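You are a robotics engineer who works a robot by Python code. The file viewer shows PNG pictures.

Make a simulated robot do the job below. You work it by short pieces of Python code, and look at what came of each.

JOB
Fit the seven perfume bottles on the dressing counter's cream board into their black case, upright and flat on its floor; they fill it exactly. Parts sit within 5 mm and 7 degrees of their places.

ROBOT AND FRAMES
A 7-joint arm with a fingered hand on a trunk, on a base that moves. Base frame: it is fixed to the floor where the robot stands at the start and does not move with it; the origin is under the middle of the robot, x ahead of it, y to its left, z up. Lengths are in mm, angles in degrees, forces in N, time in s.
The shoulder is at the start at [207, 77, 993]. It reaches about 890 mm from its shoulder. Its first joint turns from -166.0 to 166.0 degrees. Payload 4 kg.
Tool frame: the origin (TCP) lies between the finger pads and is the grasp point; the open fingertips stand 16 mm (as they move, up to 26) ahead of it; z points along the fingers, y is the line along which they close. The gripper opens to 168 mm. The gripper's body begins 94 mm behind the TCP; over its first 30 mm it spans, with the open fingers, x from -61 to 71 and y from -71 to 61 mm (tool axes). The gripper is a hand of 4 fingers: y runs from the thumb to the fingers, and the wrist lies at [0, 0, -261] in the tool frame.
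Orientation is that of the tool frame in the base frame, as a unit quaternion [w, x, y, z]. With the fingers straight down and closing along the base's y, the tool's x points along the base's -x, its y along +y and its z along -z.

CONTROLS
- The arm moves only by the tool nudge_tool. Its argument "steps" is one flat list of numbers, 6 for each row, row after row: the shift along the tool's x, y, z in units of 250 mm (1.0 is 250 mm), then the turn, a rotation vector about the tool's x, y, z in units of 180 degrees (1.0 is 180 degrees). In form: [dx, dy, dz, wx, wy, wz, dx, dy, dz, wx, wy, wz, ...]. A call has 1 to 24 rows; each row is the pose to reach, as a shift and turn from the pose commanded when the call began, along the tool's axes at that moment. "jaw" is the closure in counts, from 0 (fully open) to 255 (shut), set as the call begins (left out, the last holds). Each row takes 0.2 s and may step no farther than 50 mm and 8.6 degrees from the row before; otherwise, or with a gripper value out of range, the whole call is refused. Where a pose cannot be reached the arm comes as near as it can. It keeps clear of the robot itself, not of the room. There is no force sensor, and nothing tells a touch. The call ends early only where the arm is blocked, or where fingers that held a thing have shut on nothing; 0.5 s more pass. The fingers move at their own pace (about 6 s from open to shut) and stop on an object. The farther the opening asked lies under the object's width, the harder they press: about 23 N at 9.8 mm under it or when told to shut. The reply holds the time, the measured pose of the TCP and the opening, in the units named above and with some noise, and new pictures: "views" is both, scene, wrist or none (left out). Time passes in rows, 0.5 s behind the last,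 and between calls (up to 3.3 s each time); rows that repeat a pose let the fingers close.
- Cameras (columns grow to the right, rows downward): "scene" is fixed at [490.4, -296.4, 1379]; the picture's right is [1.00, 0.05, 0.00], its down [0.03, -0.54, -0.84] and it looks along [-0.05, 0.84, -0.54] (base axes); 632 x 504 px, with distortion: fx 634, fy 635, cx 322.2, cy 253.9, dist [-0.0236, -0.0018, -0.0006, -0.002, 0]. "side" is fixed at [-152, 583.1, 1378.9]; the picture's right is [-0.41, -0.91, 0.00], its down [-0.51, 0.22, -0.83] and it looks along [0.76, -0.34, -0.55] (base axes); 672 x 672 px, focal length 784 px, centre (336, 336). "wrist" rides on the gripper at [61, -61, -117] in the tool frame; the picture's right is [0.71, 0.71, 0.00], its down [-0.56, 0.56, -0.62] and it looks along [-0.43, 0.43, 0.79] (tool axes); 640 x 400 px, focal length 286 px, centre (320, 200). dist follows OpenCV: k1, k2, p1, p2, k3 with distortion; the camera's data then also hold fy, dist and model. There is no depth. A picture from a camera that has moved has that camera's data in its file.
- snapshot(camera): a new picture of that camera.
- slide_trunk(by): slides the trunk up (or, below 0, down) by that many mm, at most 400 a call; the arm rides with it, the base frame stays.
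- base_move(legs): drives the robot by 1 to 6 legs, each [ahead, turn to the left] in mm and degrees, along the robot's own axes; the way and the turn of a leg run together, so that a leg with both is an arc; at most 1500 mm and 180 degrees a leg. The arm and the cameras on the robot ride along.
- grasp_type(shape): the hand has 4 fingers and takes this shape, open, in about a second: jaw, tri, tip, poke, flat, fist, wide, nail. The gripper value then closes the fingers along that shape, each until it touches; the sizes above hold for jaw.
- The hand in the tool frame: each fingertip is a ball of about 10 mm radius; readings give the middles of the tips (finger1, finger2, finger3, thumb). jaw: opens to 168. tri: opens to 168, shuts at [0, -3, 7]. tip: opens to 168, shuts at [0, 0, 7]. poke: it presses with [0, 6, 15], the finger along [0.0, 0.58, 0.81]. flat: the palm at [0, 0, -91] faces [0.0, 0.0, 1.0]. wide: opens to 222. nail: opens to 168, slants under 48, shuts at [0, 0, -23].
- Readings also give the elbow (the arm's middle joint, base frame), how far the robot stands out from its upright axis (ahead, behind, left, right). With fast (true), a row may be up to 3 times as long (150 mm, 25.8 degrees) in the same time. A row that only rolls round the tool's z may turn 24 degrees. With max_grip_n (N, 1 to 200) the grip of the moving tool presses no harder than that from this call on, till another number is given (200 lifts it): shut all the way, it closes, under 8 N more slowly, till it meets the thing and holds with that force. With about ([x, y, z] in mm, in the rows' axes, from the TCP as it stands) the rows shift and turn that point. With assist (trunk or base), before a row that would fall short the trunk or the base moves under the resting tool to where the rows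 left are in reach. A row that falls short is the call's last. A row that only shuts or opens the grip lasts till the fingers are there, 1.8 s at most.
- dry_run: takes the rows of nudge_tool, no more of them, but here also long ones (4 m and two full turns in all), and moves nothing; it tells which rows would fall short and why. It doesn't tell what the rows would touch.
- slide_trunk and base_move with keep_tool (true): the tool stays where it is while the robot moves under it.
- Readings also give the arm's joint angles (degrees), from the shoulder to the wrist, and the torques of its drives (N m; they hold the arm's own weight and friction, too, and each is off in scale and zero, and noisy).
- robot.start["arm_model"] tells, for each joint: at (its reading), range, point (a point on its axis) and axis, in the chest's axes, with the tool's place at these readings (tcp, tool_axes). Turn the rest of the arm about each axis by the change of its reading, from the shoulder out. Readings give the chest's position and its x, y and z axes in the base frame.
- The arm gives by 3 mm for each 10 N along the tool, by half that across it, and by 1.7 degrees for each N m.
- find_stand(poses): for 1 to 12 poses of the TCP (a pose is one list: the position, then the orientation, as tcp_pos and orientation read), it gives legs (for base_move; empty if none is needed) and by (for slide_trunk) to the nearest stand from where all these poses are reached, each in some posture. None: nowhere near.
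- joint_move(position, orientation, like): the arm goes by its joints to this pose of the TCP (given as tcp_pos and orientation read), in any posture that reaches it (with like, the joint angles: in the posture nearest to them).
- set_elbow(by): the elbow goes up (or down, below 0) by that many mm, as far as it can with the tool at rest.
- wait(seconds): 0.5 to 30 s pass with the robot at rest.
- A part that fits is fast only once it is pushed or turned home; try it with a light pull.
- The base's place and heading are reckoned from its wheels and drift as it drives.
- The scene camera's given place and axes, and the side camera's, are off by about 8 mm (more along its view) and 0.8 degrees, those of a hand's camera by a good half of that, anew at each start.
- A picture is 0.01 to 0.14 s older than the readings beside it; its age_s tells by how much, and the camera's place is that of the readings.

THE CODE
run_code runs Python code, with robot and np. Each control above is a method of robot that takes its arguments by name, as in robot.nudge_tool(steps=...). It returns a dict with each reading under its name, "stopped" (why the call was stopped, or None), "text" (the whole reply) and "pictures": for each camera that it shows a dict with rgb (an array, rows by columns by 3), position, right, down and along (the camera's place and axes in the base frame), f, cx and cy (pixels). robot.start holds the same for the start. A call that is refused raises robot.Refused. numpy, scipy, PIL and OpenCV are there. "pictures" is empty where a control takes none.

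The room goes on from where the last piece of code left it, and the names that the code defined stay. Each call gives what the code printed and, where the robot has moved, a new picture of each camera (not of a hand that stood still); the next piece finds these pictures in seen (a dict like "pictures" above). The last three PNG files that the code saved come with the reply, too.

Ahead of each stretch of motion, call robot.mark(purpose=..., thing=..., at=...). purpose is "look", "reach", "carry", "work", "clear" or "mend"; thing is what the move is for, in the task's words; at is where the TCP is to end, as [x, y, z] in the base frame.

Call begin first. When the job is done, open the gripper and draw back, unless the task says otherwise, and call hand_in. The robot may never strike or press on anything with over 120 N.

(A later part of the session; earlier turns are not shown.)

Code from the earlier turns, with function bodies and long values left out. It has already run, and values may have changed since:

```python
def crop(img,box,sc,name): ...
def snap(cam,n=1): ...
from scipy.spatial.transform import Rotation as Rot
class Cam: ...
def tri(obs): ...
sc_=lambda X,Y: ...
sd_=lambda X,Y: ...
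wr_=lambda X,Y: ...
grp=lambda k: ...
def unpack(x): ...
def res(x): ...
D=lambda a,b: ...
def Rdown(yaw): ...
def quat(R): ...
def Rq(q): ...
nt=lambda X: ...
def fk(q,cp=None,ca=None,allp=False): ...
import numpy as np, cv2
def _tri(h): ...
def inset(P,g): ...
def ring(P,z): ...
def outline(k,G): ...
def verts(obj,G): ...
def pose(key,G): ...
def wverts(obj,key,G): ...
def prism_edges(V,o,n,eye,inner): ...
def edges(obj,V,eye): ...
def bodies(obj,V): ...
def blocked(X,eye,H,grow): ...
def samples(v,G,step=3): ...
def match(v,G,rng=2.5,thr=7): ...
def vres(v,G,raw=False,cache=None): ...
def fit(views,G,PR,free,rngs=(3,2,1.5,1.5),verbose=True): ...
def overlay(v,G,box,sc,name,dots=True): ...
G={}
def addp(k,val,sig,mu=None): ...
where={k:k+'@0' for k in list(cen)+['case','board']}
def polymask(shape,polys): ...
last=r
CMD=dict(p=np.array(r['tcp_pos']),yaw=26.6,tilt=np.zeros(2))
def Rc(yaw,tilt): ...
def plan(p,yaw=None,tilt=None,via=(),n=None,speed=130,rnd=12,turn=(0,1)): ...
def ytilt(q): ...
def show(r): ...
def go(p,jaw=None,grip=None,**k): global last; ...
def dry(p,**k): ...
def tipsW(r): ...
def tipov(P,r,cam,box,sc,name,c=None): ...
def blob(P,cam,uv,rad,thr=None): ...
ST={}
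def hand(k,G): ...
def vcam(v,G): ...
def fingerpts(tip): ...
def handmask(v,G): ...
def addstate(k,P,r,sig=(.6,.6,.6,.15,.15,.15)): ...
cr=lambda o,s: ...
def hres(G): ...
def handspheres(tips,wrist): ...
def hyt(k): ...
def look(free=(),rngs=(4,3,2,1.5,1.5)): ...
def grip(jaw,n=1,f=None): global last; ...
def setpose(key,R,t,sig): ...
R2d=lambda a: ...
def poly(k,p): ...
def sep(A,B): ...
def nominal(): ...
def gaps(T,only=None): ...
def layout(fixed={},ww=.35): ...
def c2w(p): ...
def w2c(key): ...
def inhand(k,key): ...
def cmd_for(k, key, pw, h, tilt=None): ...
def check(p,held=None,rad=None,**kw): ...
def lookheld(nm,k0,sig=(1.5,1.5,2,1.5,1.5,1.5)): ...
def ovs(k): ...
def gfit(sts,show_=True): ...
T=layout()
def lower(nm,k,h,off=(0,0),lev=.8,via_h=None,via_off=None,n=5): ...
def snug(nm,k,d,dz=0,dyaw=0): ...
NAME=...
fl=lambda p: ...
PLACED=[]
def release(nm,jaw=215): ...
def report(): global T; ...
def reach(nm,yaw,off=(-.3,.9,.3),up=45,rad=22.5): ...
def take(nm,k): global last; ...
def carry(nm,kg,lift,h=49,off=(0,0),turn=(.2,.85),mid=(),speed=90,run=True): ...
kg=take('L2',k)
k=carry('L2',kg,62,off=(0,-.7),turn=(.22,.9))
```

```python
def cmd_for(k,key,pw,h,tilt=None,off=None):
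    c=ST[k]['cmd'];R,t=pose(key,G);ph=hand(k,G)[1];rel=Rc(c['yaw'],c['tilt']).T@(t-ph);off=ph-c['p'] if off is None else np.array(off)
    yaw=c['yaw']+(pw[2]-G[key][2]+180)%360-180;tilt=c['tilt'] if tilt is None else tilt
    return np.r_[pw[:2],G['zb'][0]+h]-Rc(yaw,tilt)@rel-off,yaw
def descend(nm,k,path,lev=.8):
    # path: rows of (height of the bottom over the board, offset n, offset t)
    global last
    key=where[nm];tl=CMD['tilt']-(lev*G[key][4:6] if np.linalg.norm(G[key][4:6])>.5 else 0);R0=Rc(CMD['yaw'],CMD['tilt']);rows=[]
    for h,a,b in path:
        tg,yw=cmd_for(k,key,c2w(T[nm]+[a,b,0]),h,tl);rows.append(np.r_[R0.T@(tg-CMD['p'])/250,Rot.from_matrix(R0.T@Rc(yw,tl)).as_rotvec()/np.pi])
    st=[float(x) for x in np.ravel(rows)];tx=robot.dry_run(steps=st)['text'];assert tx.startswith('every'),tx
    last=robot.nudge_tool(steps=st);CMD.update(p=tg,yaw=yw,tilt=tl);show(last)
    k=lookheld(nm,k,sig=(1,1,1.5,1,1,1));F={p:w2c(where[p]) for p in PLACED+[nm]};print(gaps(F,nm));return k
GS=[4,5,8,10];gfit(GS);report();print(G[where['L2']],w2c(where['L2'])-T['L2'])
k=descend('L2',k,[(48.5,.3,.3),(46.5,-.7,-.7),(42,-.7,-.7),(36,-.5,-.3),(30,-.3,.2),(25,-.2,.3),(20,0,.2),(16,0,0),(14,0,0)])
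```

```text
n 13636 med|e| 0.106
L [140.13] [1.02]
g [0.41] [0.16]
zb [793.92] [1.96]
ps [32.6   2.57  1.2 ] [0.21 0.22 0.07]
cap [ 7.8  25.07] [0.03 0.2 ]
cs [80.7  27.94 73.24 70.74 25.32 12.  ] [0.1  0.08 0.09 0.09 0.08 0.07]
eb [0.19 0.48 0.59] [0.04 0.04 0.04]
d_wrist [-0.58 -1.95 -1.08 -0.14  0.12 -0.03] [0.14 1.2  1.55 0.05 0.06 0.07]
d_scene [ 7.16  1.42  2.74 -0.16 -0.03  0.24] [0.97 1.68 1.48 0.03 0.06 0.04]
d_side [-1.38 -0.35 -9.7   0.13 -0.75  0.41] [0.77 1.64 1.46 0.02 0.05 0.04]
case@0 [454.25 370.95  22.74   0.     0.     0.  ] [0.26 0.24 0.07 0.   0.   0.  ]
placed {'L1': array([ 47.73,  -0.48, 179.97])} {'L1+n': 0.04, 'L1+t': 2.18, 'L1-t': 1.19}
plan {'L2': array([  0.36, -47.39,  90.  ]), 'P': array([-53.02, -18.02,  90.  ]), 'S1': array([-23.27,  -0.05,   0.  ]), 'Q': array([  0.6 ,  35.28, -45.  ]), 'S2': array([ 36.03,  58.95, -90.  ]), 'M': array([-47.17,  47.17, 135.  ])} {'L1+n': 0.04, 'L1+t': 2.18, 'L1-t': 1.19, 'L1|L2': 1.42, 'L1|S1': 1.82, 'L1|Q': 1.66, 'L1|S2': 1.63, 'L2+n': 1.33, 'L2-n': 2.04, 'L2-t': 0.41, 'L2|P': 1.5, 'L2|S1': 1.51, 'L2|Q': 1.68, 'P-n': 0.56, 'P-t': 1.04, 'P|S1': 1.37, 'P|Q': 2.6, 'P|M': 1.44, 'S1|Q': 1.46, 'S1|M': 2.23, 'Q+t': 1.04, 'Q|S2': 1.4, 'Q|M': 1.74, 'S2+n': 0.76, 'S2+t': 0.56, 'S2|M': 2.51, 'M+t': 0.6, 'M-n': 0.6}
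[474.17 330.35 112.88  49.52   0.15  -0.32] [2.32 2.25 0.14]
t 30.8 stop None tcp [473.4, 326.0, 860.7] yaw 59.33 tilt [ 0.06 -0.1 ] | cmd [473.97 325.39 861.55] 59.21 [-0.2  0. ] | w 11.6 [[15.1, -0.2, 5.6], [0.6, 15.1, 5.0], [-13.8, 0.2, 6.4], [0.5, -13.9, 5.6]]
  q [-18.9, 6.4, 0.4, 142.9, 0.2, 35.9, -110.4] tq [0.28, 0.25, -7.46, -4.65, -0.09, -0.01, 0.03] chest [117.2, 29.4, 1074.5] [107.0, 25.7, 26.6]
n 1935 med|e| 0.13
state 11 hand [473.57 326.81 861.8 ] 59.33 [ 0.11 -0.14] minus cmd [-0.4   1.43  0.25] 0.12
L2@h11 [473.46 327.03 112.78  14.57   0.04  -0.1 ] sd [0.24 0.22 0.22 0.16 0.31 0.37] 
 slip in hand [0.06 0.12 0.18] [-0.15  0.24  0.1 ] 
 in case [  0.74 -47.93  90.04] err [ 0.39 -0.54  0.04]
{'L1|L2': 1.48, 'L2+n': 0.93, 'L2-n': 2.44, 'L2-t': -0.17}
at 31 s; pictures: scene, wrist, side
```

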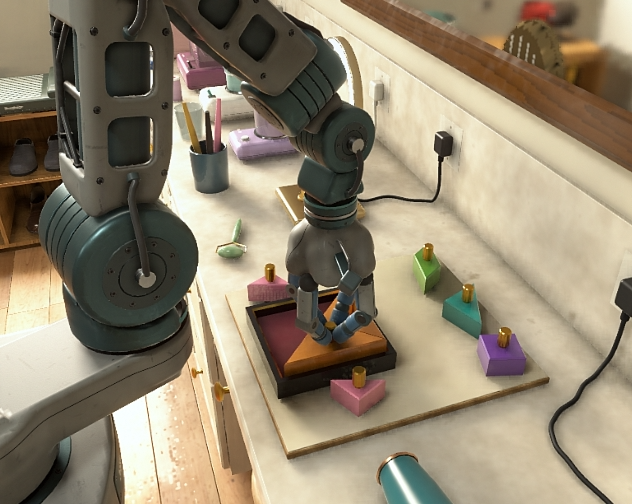

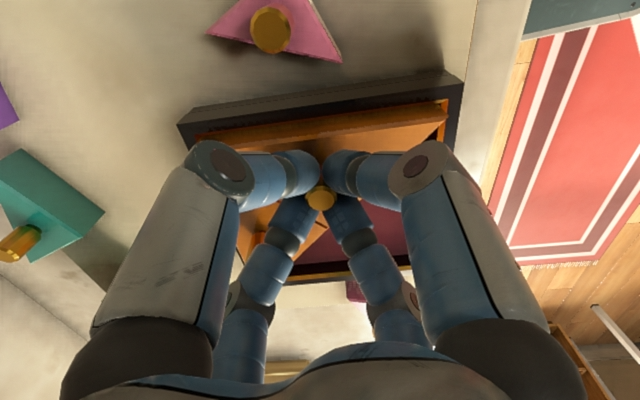

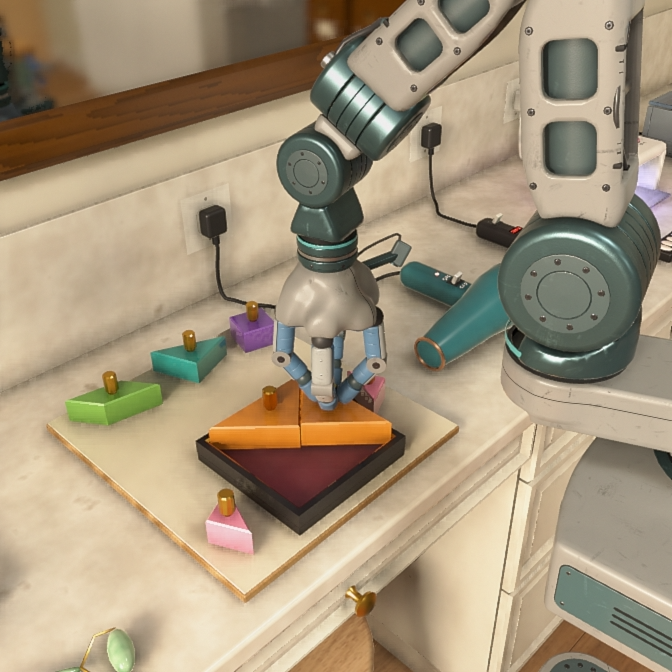

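```python
go(CMD['p']+[0,0,-3.2],n=2);k=lookheld('L2',k,sig=(1,1,1.5,1,1,1))
assert G[where['L2']][3]<12.8
release('L2')
k=reach('P',50,off=(.3,1,1),up=50);ovs(k)
```

```text
t 31.3 stop None tcp [473.1, 326.5, 858.7] yaw 59.33 tilt [ 0.06 -0.1 ] | cmd [473.97 325.39 858.35] 59.21 [-0.2  0. ] | w 11.7 [[15.1, -0.2, 5.6], [0.3, 14.4, 5.6], [-13.8, 0.2, 6.4], [0.5, -13.9, 5.6]]
  q [-18.9, 6.4, 0.9, 143.2, 0.2, 35.2, -110.3] tq [-0.62, -0.2, -6.55, -4.59, -0.07, 0.05, 0.05] chest [117.2, 29.4, 1074.6] [107.0, 25.7, 26.6]
n 1932 med|e| 0.128
state 12 hand [472.86 326.56 859.06] 59.3 [ 0.08 -0.13] minus cmd [-1.11  1.17  0.7 ] 0.09
L2@h12 [472.66 326.54 112.8   12.26   0.02  -0.4 ] sd [0.24 0.21 0.22 0.16 0.32 0.37] 
 slip in hand [ 0.21 -0.04 -0.44] [ 0.27 -0.17 -0.06] 
 in case [ -0.18 -48.07  90.06] err [-0.54 -0.68  0.06]
t 32.3 stop None tcp [474.0, 326.1, 858.2] yaw 59.33 tilt [-0.1  -0.06] | cmd [473.97 325.39 858.35] 59.21 [-0.2  0. ] | w 27.9 [[22.7, 0.3, 6.9], [0.4, 22.6, 6.0], [-21.7, -0.6, 6.5], [0.1, -23.6, 5.8]]
  q [-18.9, 6.4, 1.2, 143.1, 0.2, 34.9, -110.3] tq [0.02, 0.21, -7.03, -4.35, -0.05, 0.02, 0.04] chest [117.1, 29.3, 1074.5] [107.0, 25.7, 26.6]
clear {'hand-L1': 10.2, 'hand-L2': 2.8, 'hand-P': 3.8} rows 19
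t 36.4 stop None tcp [614.9, 544.1, 849.7] yaw 49.95 tilt [-0.15  0.06] | cmd [616.87 542.52 847.92] 50.0 [-0.2  0. ] | w 27.8 [[22.7, 0.3, 6.9], [0.4, 22.6, 6.0], [-22.9, 0.2, 6.6], [0.1, -23.6, 5.8]]
  q [-21.9, 1.0, 49.2, 68.2, 0.9, 62.0, -93.3] tq [0.14, 0.17, -17.39, -5.95, -0.08, -0.02, 0.0] chest [117.2, 29.5, 1074.5] [107.0, 25.7, 26.6]
n 1835 med|e| 0.13
state 13 hand [615.25 544.25 849.59] 50.01 [ 0.   -0.15] minus cmd [-1.62  1.73  1.68] 0.01 e [ 0.04 -0.64 -0.1   0.19 -0.19  0.03] cam-derived [615.52 545.69 849.68]
cap minus hand [ 1.92 -0.73]
placed {'L1': array([ 47.87,  -0.41, 179.87]), 'L2': array([ -0.23, -47.8 ,  90.11])} {'L1+n': -0.22, 'L1+t': 2.15, 'L1-t': 1.22, 'L1|L2': 2.03, 'L2+n': 1.87, 'L2-n': 1.49, 'L2-t': -0.14}
plan {'P': array([-53.08, -17.99,  90.  ]), 'S1': array([-23.37,   0.01,   0.  ]), 'Q': array([  0.53,  35.24, -45.  ]), 'S2': array([ 36.01,  58.91, -90.  ]), 'M': array([-47.2,  47.2, 135. ])} {'L1+n': -0.22, 'L1+t': 2.15, 'L1-t': 1.22, 'L1|L2': 2.03, 'L1|S1': 1.92, 'L1|Q': 1.67, 'L1|S2': 1.69, 'L2+n': 1.87, 'L2-n': 1.49, 'L2-t': -0.14, 'L2|P': 1.46, 'L2|S1': 1.43, 'L2|Q': 2.38, 'P-n': 0.5, 'P-t': 1.07, 'P|S1': 1.33, 'P|Q': 2.55, 'P|M': 1.41, 'S1|Q': 1.41, 'S1|M': 2.15, 'Q+t': 1.08, 'Q|S2': 1.43, 'Q|M': 1.74, 'S2+n': 0.77, 'S2+t': 0.6, 'S2|M': 2.49, 'M+t': 0.58, 'M-n': 0.58}
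at 36 s; pictures: scene, wrist, side, c1.png, c2.png, c3.png
```

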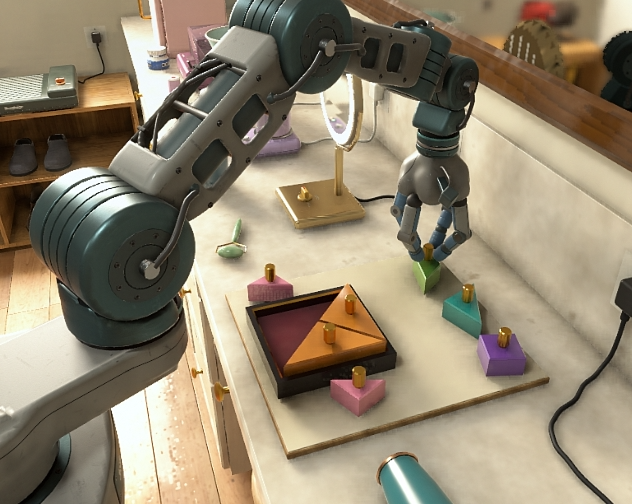

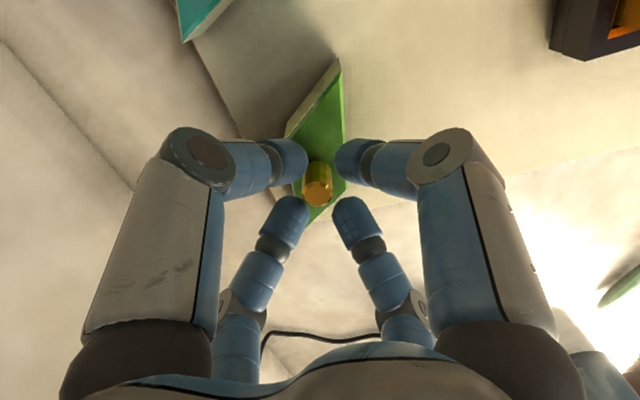

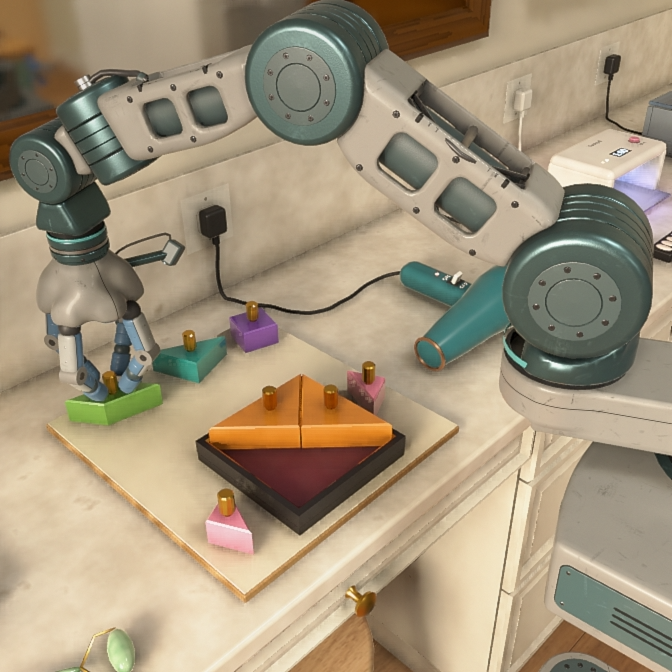

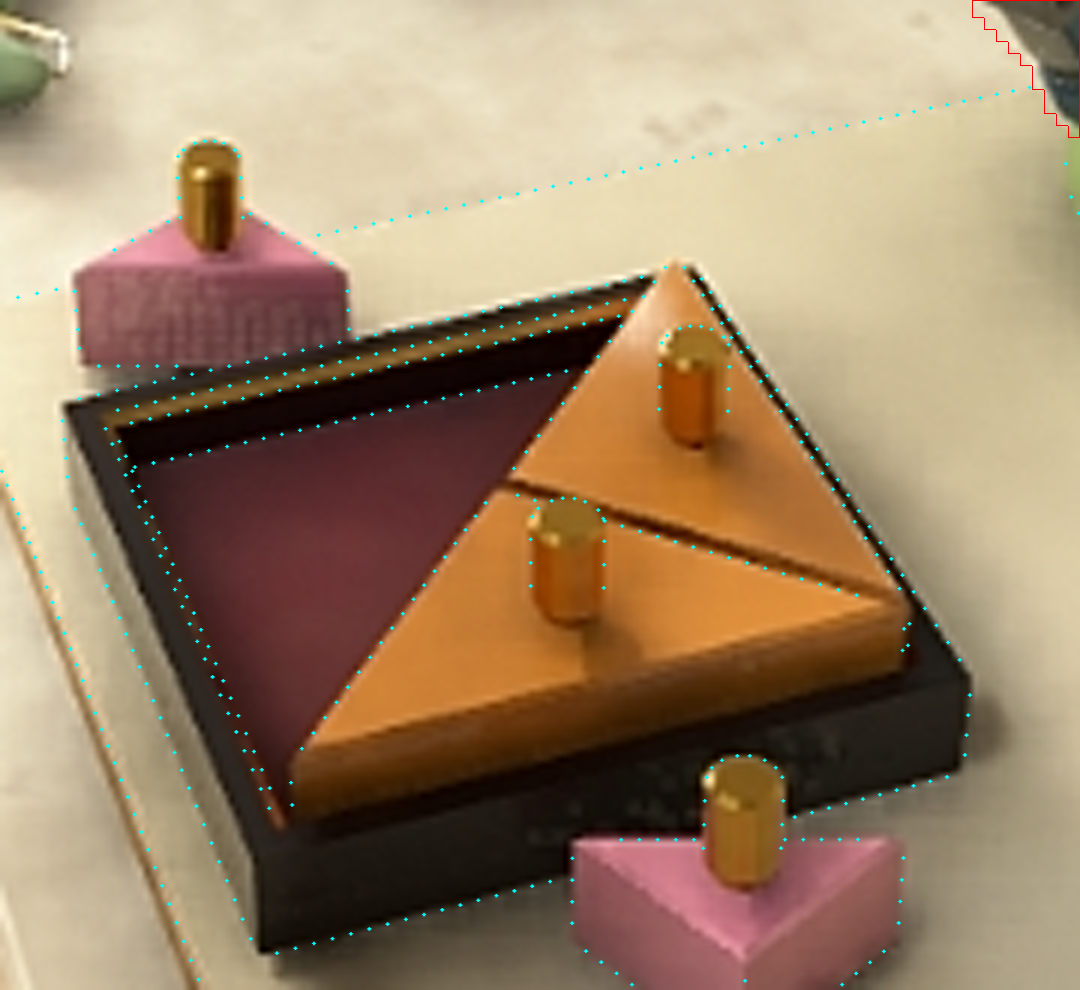

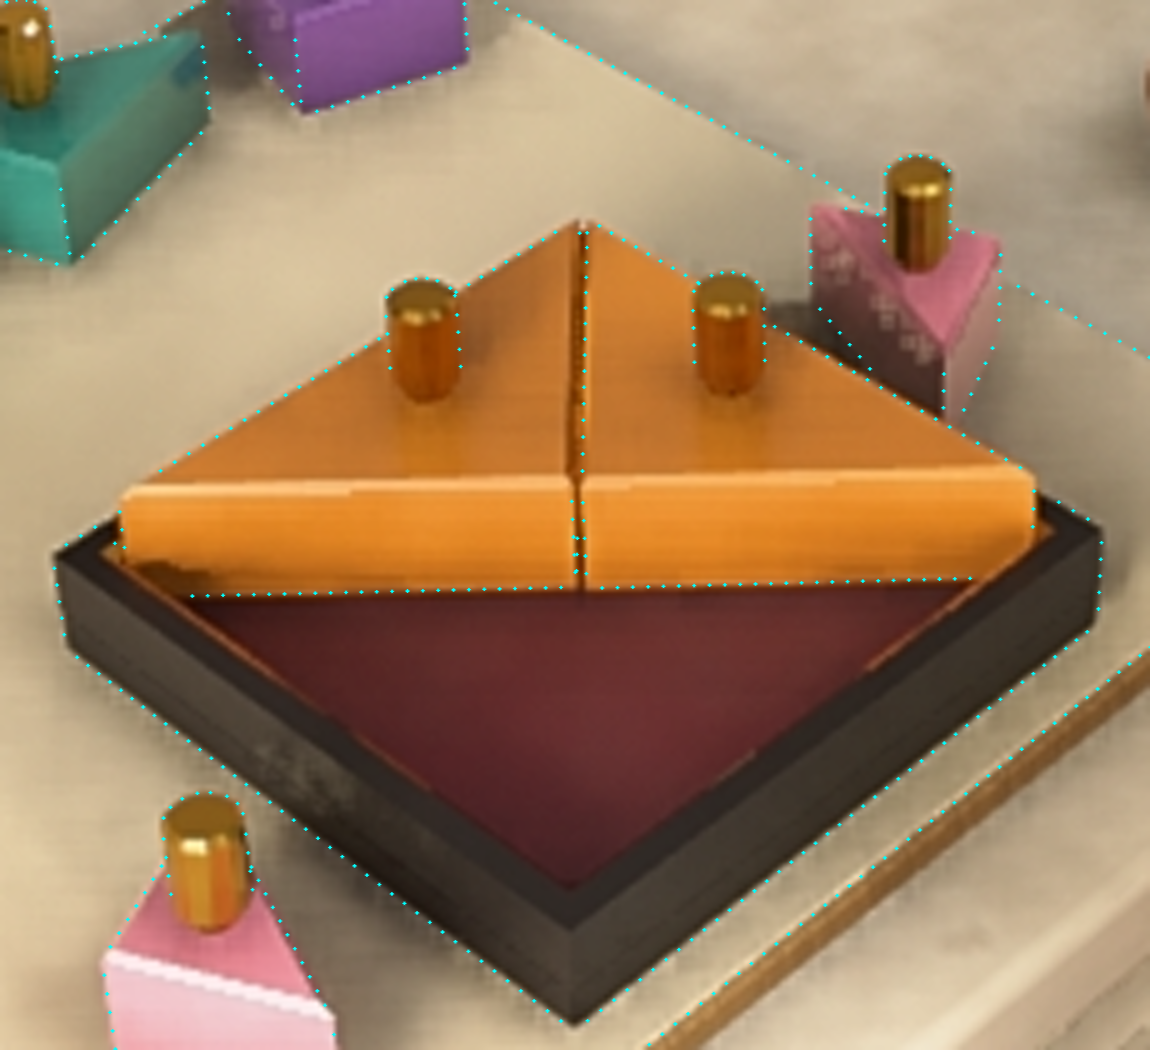

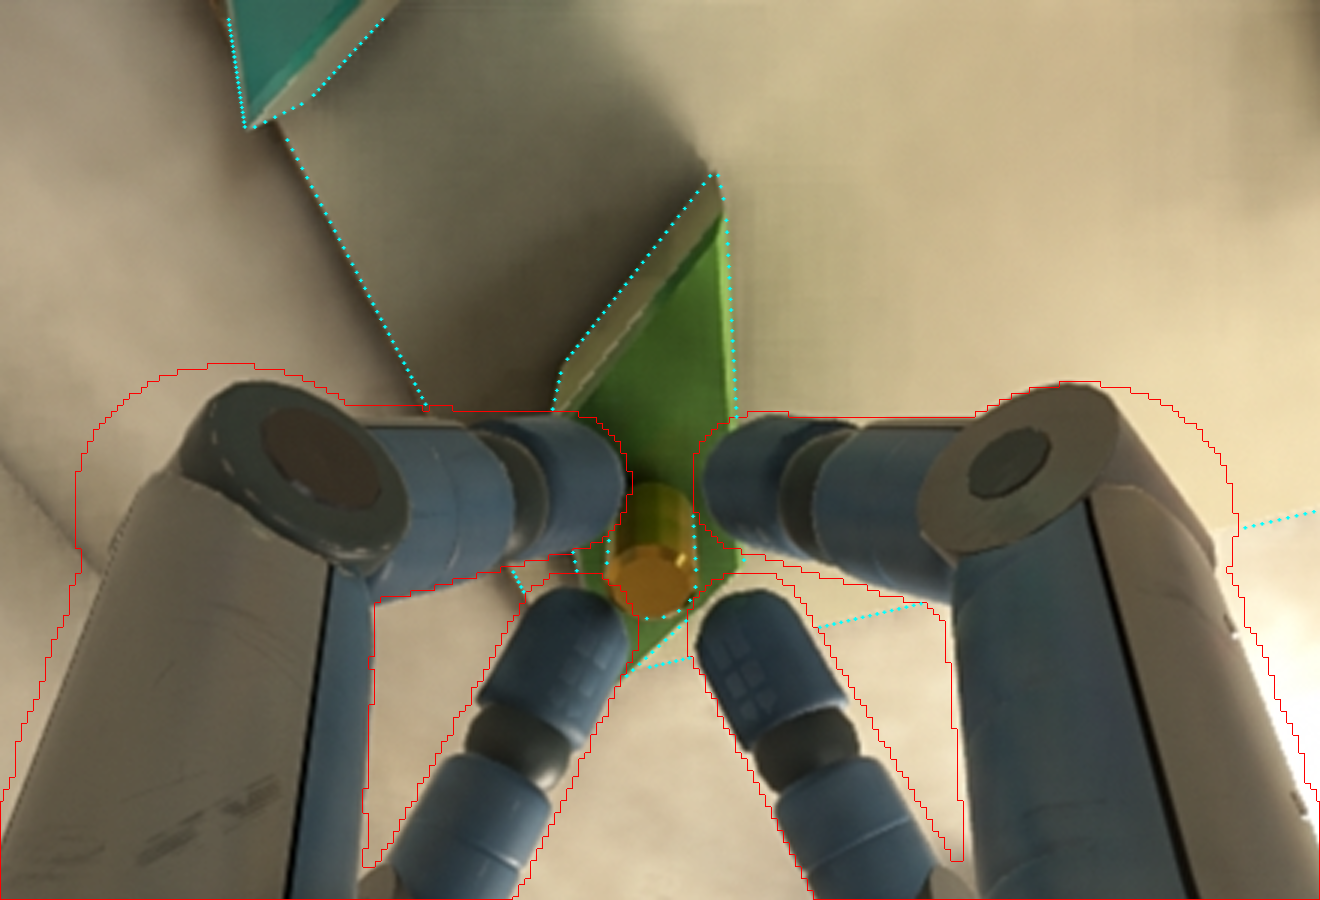

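```python
def carry(nm,kg,lift,h=49,off=(0,0),turn=(.2,.85),mid=(),speed=100,run=True,hoff=(-1,1.5,-.3),lift0=None):
    tg,yw=cmd_for(kg,where[nm],c2w(T[nm]+np.r_[off,0]),h,off=hoff);p0=CMD['p'].copy()
    kw=dict(yaw=yw,via=[p0+[0,0,lift0 or lift],*[np.r_[m,p0[2]+lift] for m in mid],np.r_[tg[:2],p0[2]+lift]],rnd=9,speed=speed,turn=turn)
    print(tg,yw);c=check(tg,nm,**kw);tx=dry(tg,**kw);print('floor:',dry(tg-[0,0,h-11],**kw).split('\n')[0])
    assert c>2.5 and tx.startswith('every'),tx
    if run:
        robot.mark(purpose='carry',thing=NAME[nm],at=fl(tg-[0,0,h-12]));go(tg,**kw);k=lookheld(nm,kg);ovs(k);return k
kg=take('P',k)
k=carry('P',kg,80,off=(-.5,1),lift0=55,mid=[(550,490)])
```

```text
t 37.7 stop None tcp [618.1, 544.0, 848.9] yaw 49.95 tilt [-0.15  0.06] | cmd [618.79 541.78 847.92] 50.0 [-0.2  0. ] | w 13.6 [[15.5, 0.5, 5.5], [0.0, 14.9, 6.1], [-13.5, 0.3, 5.6], [-0.4, -14.2, 5.7]]
  q [-21.8, 1.1, 49.5, 67.9, 0.9, 62.0, -93.4] tq [-0.19, 0.14, -17.49, -6.13, -0.07, -0.02, 0.04] chest [117.2, 29.5, 1074.5] [107.0, 25.7, 26.6]
n 1788 med|e| 0.118
state 14 hand [617.34 543.63 848.59] 50.0 [-0.02 -0.09] minus cmd [-1.46  1.85  0.68] 0.0 e [-0.18 -0.38 -1.05  0.16 -0.08 -0.01] cam-derived [616.94 544.02 850.39]
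[617.28 543.94 102.64  -0.12   0.21   0.02] [ 0.11  0.43  1.67 -0.12  0.21  0.02]
[412.55 332.77 898.02] 60.10415829817791
clear {'part-L1': 11.2, 'part-L2': 8.7} rows 22
floor: every row is in reach
t 42.4 stop None tcp [410.7, 334.2, 897.3] yaw 59.84 tilt [-0.06  0.1 ] | cmd [412.55 332.77 898.02] 60.1 [-0.2  0. ] | w 13.7 [[15.5, 0.5, 5.5], [0.0, 14.9, 6.1], [-13.5, 0.3, 5.6], [-0.4, -14.2, 5.7]]
  q [-25.4, 5.1, -14.4, 148.8, 0.4, 44.9, -103.3] tq [0.26, 0.12, -4.49, -5.24, -0.13, 0.0, 0.04] chest [117.3, 29.3, 1075.1] [107.0, 25.7, 26.6]
n 1938 med|e| 0.125
state 15 hand [411.21 334.35 897.33] 59.89 [-0.03 -0.06] minus cmd [-1.34  1.58 -0.69] -0.22
P@h15 [411.26 334.38 112.84  49.04   0.08  -0.43] sd [0.12 0.18 0.13 0.17 0.32 0.3 ] 
 slip in hand [ 0.11 -0.29 -0.43] [ 0.5  -0.18 -0.32] 
 in case [-53.78 -17.11  90.1 ] err [-0.7   0.88  0.1 ]
at 42 s; pictures: scene, wrist, side, c1.png, c2.png, c3.png
```

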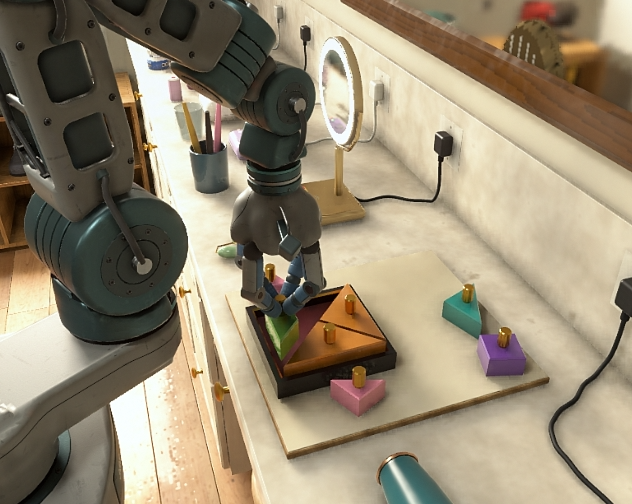

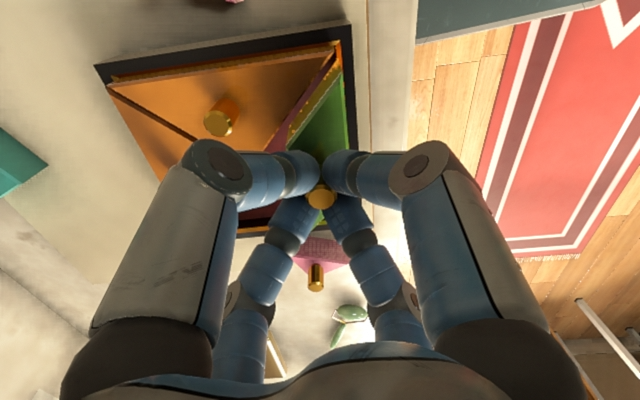

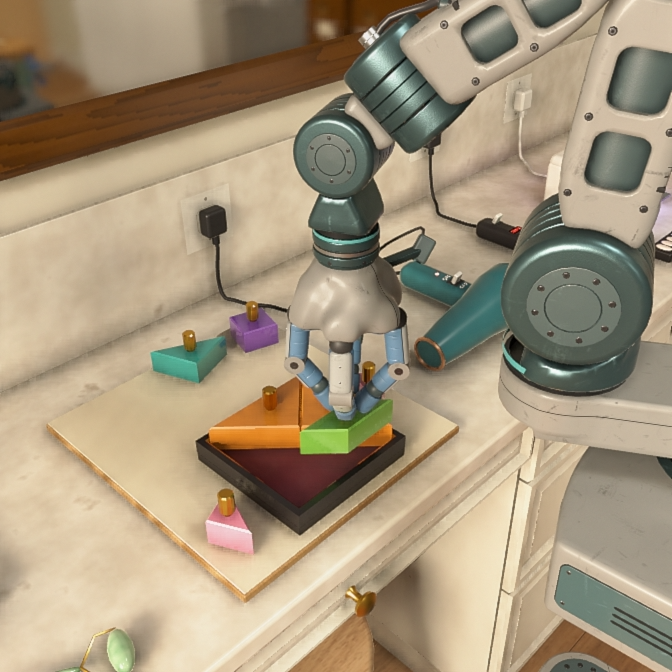

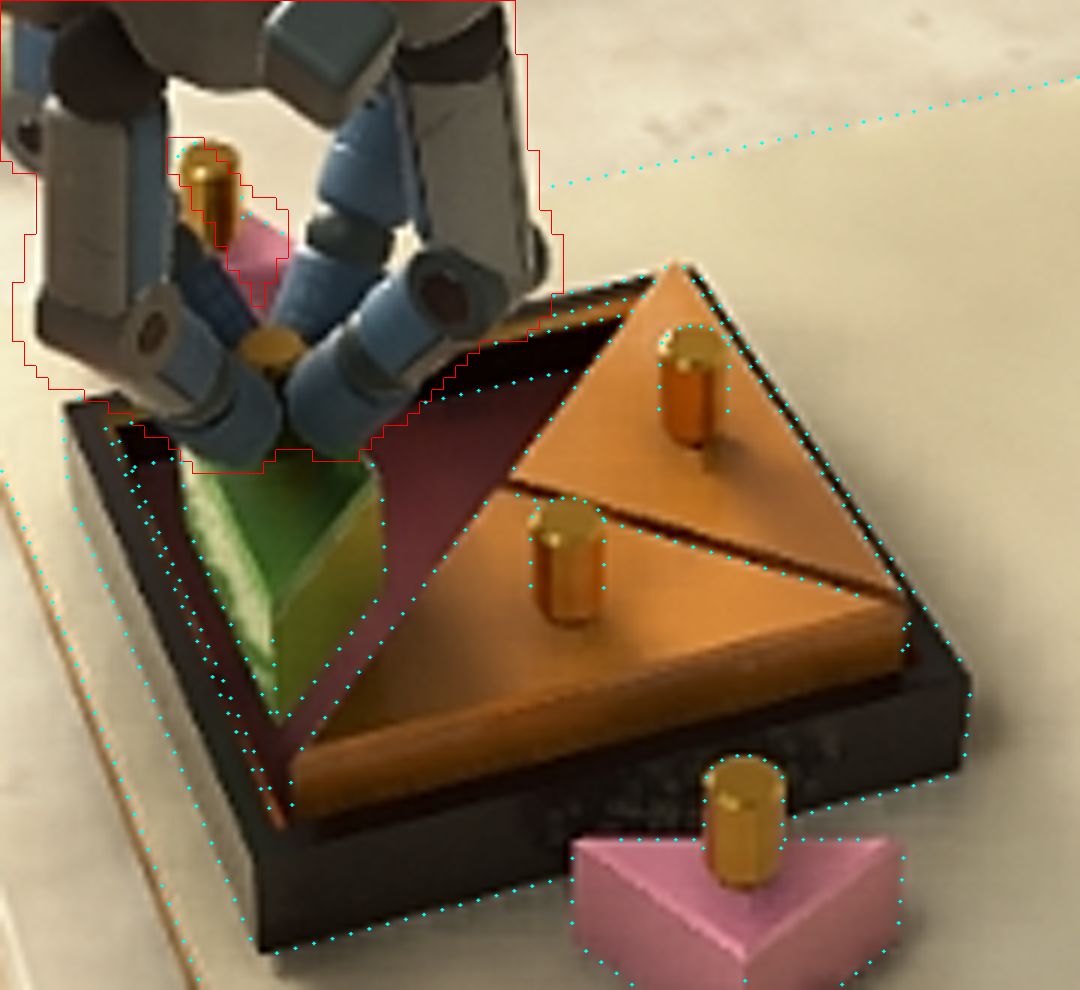

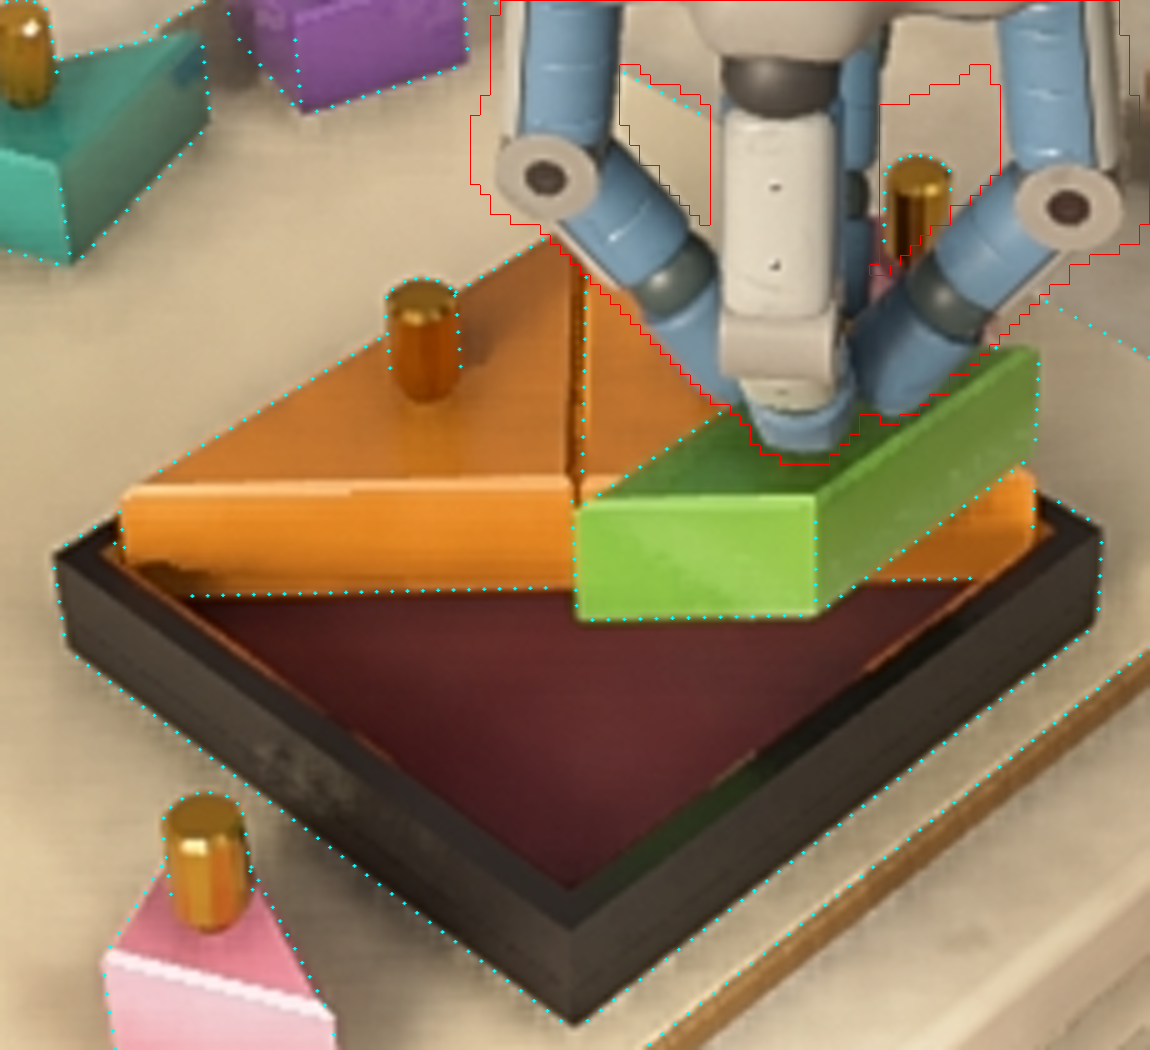

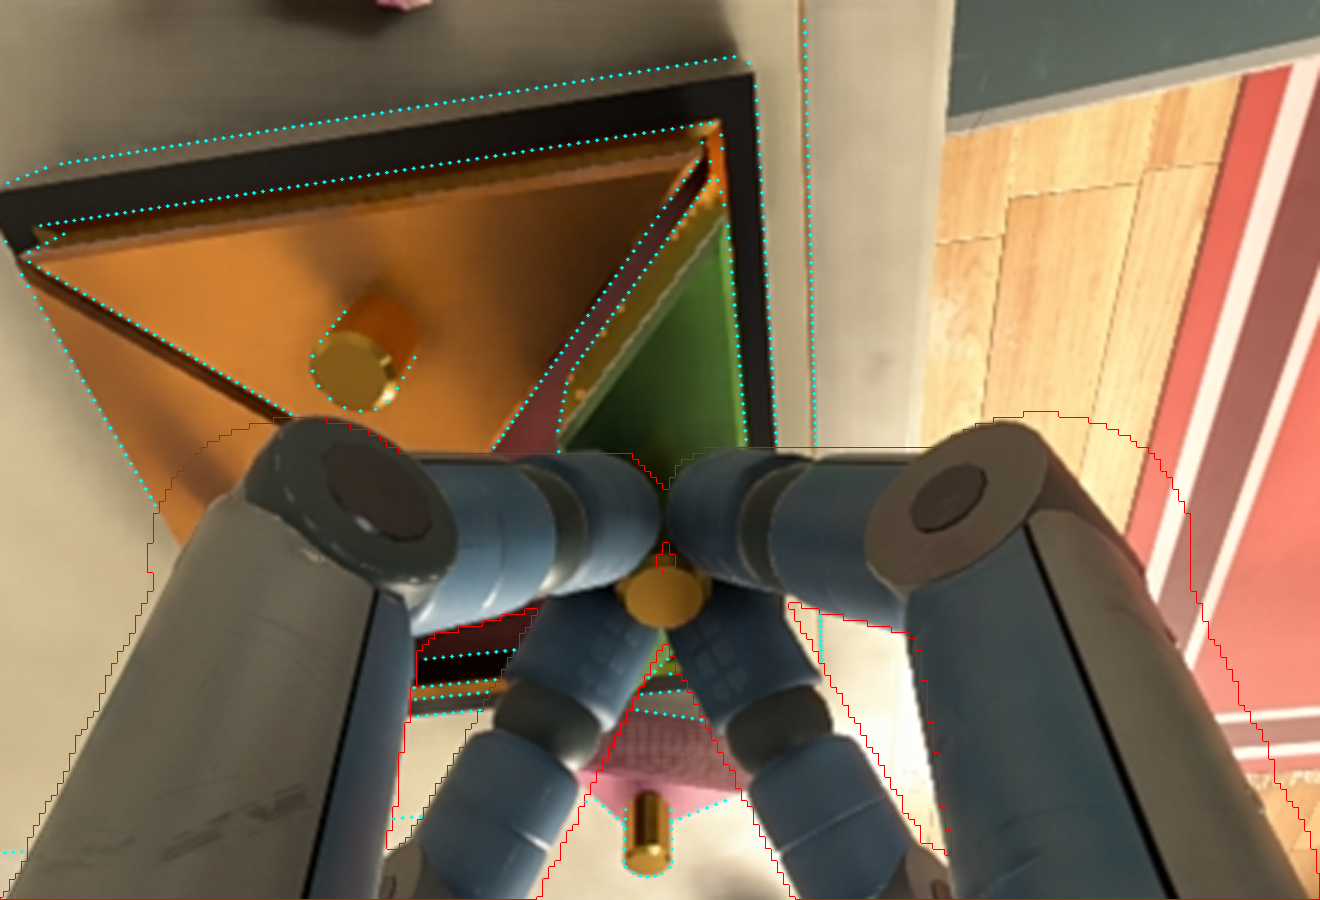

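```python
def trunk(nm,k,by):
    global last
    last=robot.slide_trunk(by=by);CMD['p']=CMD['p']+[0,0,by];show(last)
    k=lookheld(nm,k,sig=(1,1,1.5,1,1,1));F={p:w2c(where[p]) for p in PLACED+[nm]};print(gaps(F,nm));return k
k=trunk('P',k,-18)
```

```text
t 43.4 stop None tcp [411.3, 333.9, 879.1] yaw 59.84 tilt [-0.  0.] | cmd [412.55 332.77 880.02] 60.1 [-0.2  0. ] | w 13.7 [[15.5, 0.5, 5.5], [0.2, 14.1, 5.6], [-13.5, 0.3, 5.6], [-0.4, -14.2, 5.7]]
  q [-26.1, 6.6, -14.3, 148.8, 0.4, 44.8, -104.0] tq [0.02, 0.1, -4.12, -5.13, -0.06, -0.03, 0.04] chest [117.5, 31.7, 1056.8] [107.0, 25.7, 26.6]
n 1840 med|e| 0.13
state 16 hand [411.75 333.94 879.01] 59.89 [ 0.05 -0.09] minus cmd [-0.8   1.18 -1.  ] -0.22
P@h16 [411.86 333.98 112.87  30.93   0.    -0.43] sd [0.2  0.19 0.14 0.21 0.38 0.42] 
 slip in hand [ 0.04 -0.06 -0.2 ] [ 0.06  0.15 -0.02] 
 in case [-53.38 -17.7   90.13] err [-0.3   0.29  0.13]
{'L2|P': 1.86, 'P-n': 0.16, 'P-t': 1.32}
at 43 s; pictures: scene, wrist, side
```

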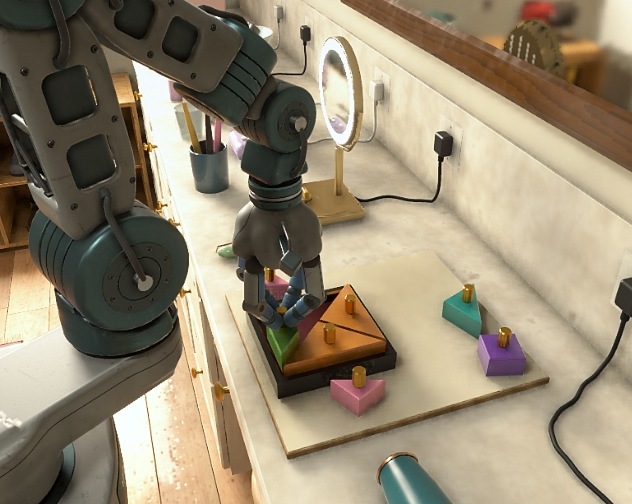

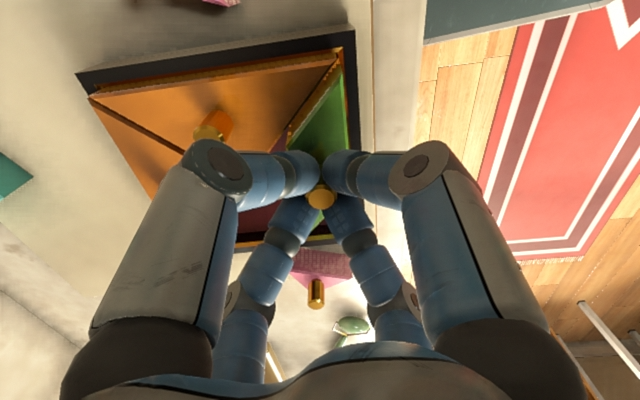

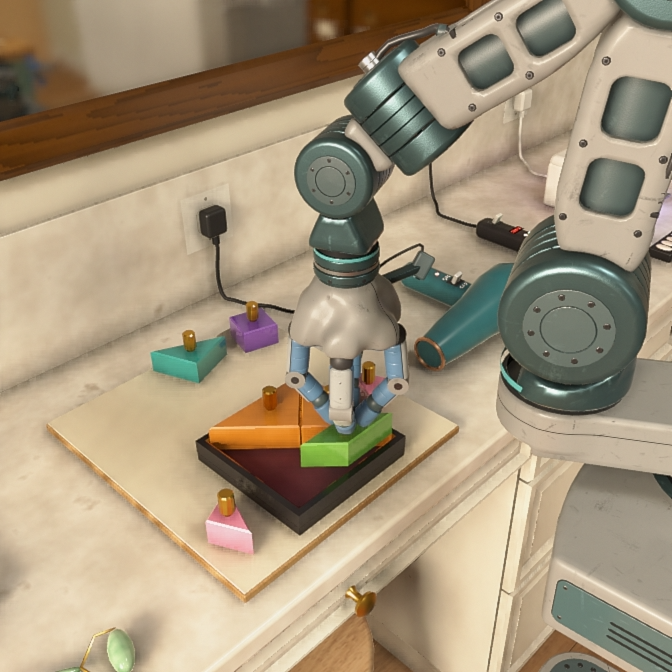

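```python
k=trunk('P',k,-19)
```

```text
t 44.3 stop None tcp [412.0, 333.6, 861.2] yaw 59.84 tilt [-0.  0.] | cmd [412.55 332.77 861.02] 60.1 [-0.2  0. ] | w 13.5 [[15.5, 0.5, 5.5], [0.2, 14.1, 5.6], [-13.5, 0.3, 5.6], [-0.5, -14.7, 5.9]]
  q [-25.9, 6.3, -14.4, 148.7, 0.4, 45.1, -104.0] tq [0.03, 0.2, -4.12, -5.15, -0.13, -0.04, 0.03] chest [117.3, 30.3, 1038.4] [107.0, 25.7, 26.6]
n 1809 med|e| 0.128
state 17 hand [411.66 334.07 860.83] 59.89 [ 0.03 -0.05] minus cmd [-0.89  1.3  -0.19] -0.21
P@h17 [411.6  333.97 112.97  12.89  -0.11  -0.2 ] sd [0.36 0.27 0.16 0.41 0.67 0.76] 
 slip in hand [ 0.16  0.06 -0.15] [-0.12  0.18 -0.1 ] 
 in case [-53.63 -17.61  90.23] err [-0.55  0.38  0.23]
{'L2|P': 2.01, 'P-n': -0.11, 'P-t': 1.38}
at 44 s; pictures: scene, wrist, side
```

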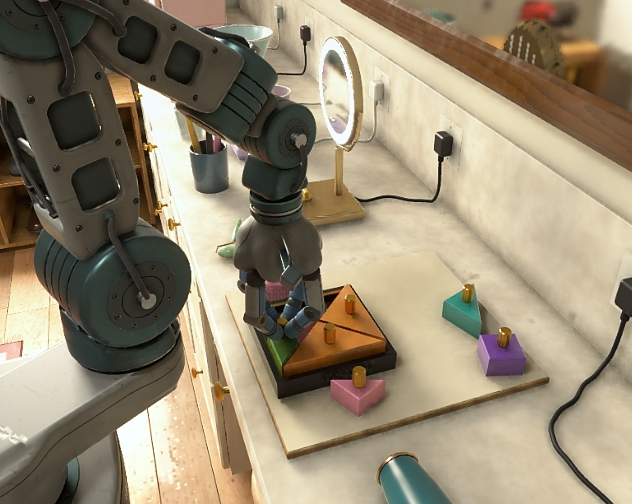

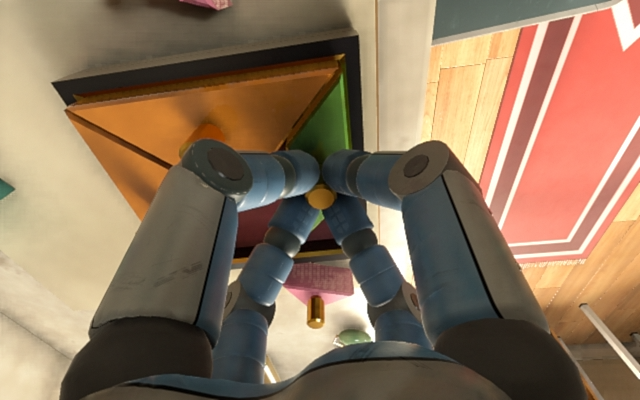

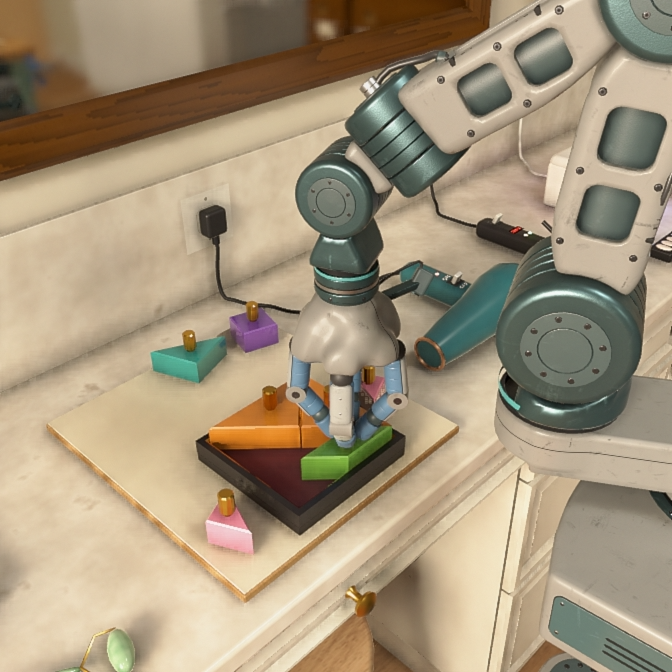

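```python
k=snug('P',k,(0,-.7),dz=-1.2)
assert G[where['P']][3]<13 and np.abs(w2c(where['P'])-T['P']).max()<.9
release('P')
k=reach('S1',78.6,off=(-1,1.2,.5),up=48);ovs(k)
```

```text
t 45.0 stop None tcp [410.5, 332.7, 859.9] yaw 59.75 tilt [-0.  0.] | cmd [412.82 332.12 859.82] 60.1 [-0.2  0. ] | w 13.5 [[15.5, 0.5, 5.5], [0.2, 14.1, 5.6], [-13.5, 0.3, 5.6], [-0.5, -14.7, 5.9]]
  q [-28.1, 10.4, -14.2, 148.6, 0.3, 44.8, -105.8] tq [-0.69, 0.24, -3.6, -4.67, -0.21, 0.14, -0.01] chest [117.2, 30.4, 1038.4] [107.0, 25.7, 26.6]
n 1805 med|e| 0.128
state 18 hand [411.46 333.62 859.98] 59.83 [ 0.07 -0.07] minus cmd [-1.36  1.5   0.17] -0.28
P@h18 [411.54 333.56 112.9   11.84   0.17  -0.08] sd [0.35 0.28 0.15 0.4  0.67 0.75] 
 slip in hand [-0.06 -0.1   0.21] [-0.24 -0.14  0.01] 
 in case [-53.84 -17.97  90.16] err [-0.76  0.03  0.16]
t 46.3 stop None tcp [411.6, 333.1, 859.1] yaw 59.84 tilt [-0.  0.] | cmd [412.82 332.12 859.82] 60.1 [-0.2  0. ] | w 26.4 [[23.1, -0.4, 6.8], [0.1, 22.8, 6.2], [-22.3, 0.5, 7.3], [0.1, -22.4, 7.7]]
  q [-28.0, 10.3, -14.1, 148.8, 0.4, 44.6, -105.8] tq [-0.04, 0.19, -4.26, -5.21, -0.08, 0.03, 0.03] chest [117.3, 30.3, 1038.4] [107.0, 25.7, 26.6]
clear {'hand-L2': 4.3, 'hand-S1': 3.7, 'hand-P': 2.9, 'hand-case': 14.7} rows 14
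t 49.5 stop None tcp [377.6, 476.7, 848.5] yaw 78.39 tilt [-0.  0.] | cmd [378.53 475.1  848.42] 78.6 [-0.2  0. ] | w 26.3 [[23.1, -0.4, 6.8], [0.1, 22.8, 6.2], [-22.3, 0.5, 7.3], [0.1, -22.4, 7.7]]
  q [-38.7, 2.2, 8.0, 126.8, 0.6, 44.7, -105.7] tq [0.28, 0.2, -9.17, -4.84, -0.07, 0.0, 0.01] chest [117.9, 29.6, 1037.2] [107.0, 25.7, 26.6]
n 1940 med|e| 0.111
state 19 hand [377.68 476.15 849.04] 78.34 [0.14 0.03] minus cmd [-0.84  1.05  0.63] -0.26 e [ 0.48 -0.64 -0.45  0.22  0.03 -0.07] cam-derived [376.8  476.87 850.49]
cap minus hand [-0.16  0.15]
placed {'L1': array([ 47.78,  -0.65, 180.08]), 'L2': array([ -0.22, -47.93,  90.13]), 'P': array([-54.06, -18.13,  89.98])} {'L1+n': -0.07, 'L1+t': 2.3, 'L1-t': 1.07, 'L1|L2': 2.09, 'L2+n': 1.85, 'L2-n': 1.52, 'L2-t': -0.29, 'L2|P': 2.16, 'P-n': -0.49, 'P-t': 0.94}
plan {'S1': array([-24.06,  -0.43,   0.  ]), 'Q': array([  0.1 ,  34.93, -45.  ]), 'S2': array([ 35.71,  58.75, -90.  ]), 'M': array([-47.42,  47.42, 135.  ])} {'L1+n': -0.07, 'L1+t': 2.3, 'L1-t': 1.07, 'L1|L2': 2.09, 'L1|S1': 2.32, 'L1|Q': 1.92, 'L1|S2': 1.77, 'L2+n': 1.85, 'L2-n': 1.52, 'L2-t': -0.29, 'L2|P': 2.16, 'L2|S1': 1.69, 'L2|Q': 1.95, 'P-n': -0.49, 'P-t': 0.94, 'P|S1': 1.6, 'P|Q': 2.81, 'P|M': 1.13, 'S1|Q': 1.69, 'S1|M': 2.29, 'Q+t': 1.39, 'Q|S2': 1.63, 'Q|M': 1.97, 'S2+n': 1.07, 'S2+t': 0.76, 'S2|M': 2.71, 'M+t': 0.36, 'M-n': 0.36}
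at 49 s; pictures: scene, wrist, side, c1.png, c2.png, c3.png
```

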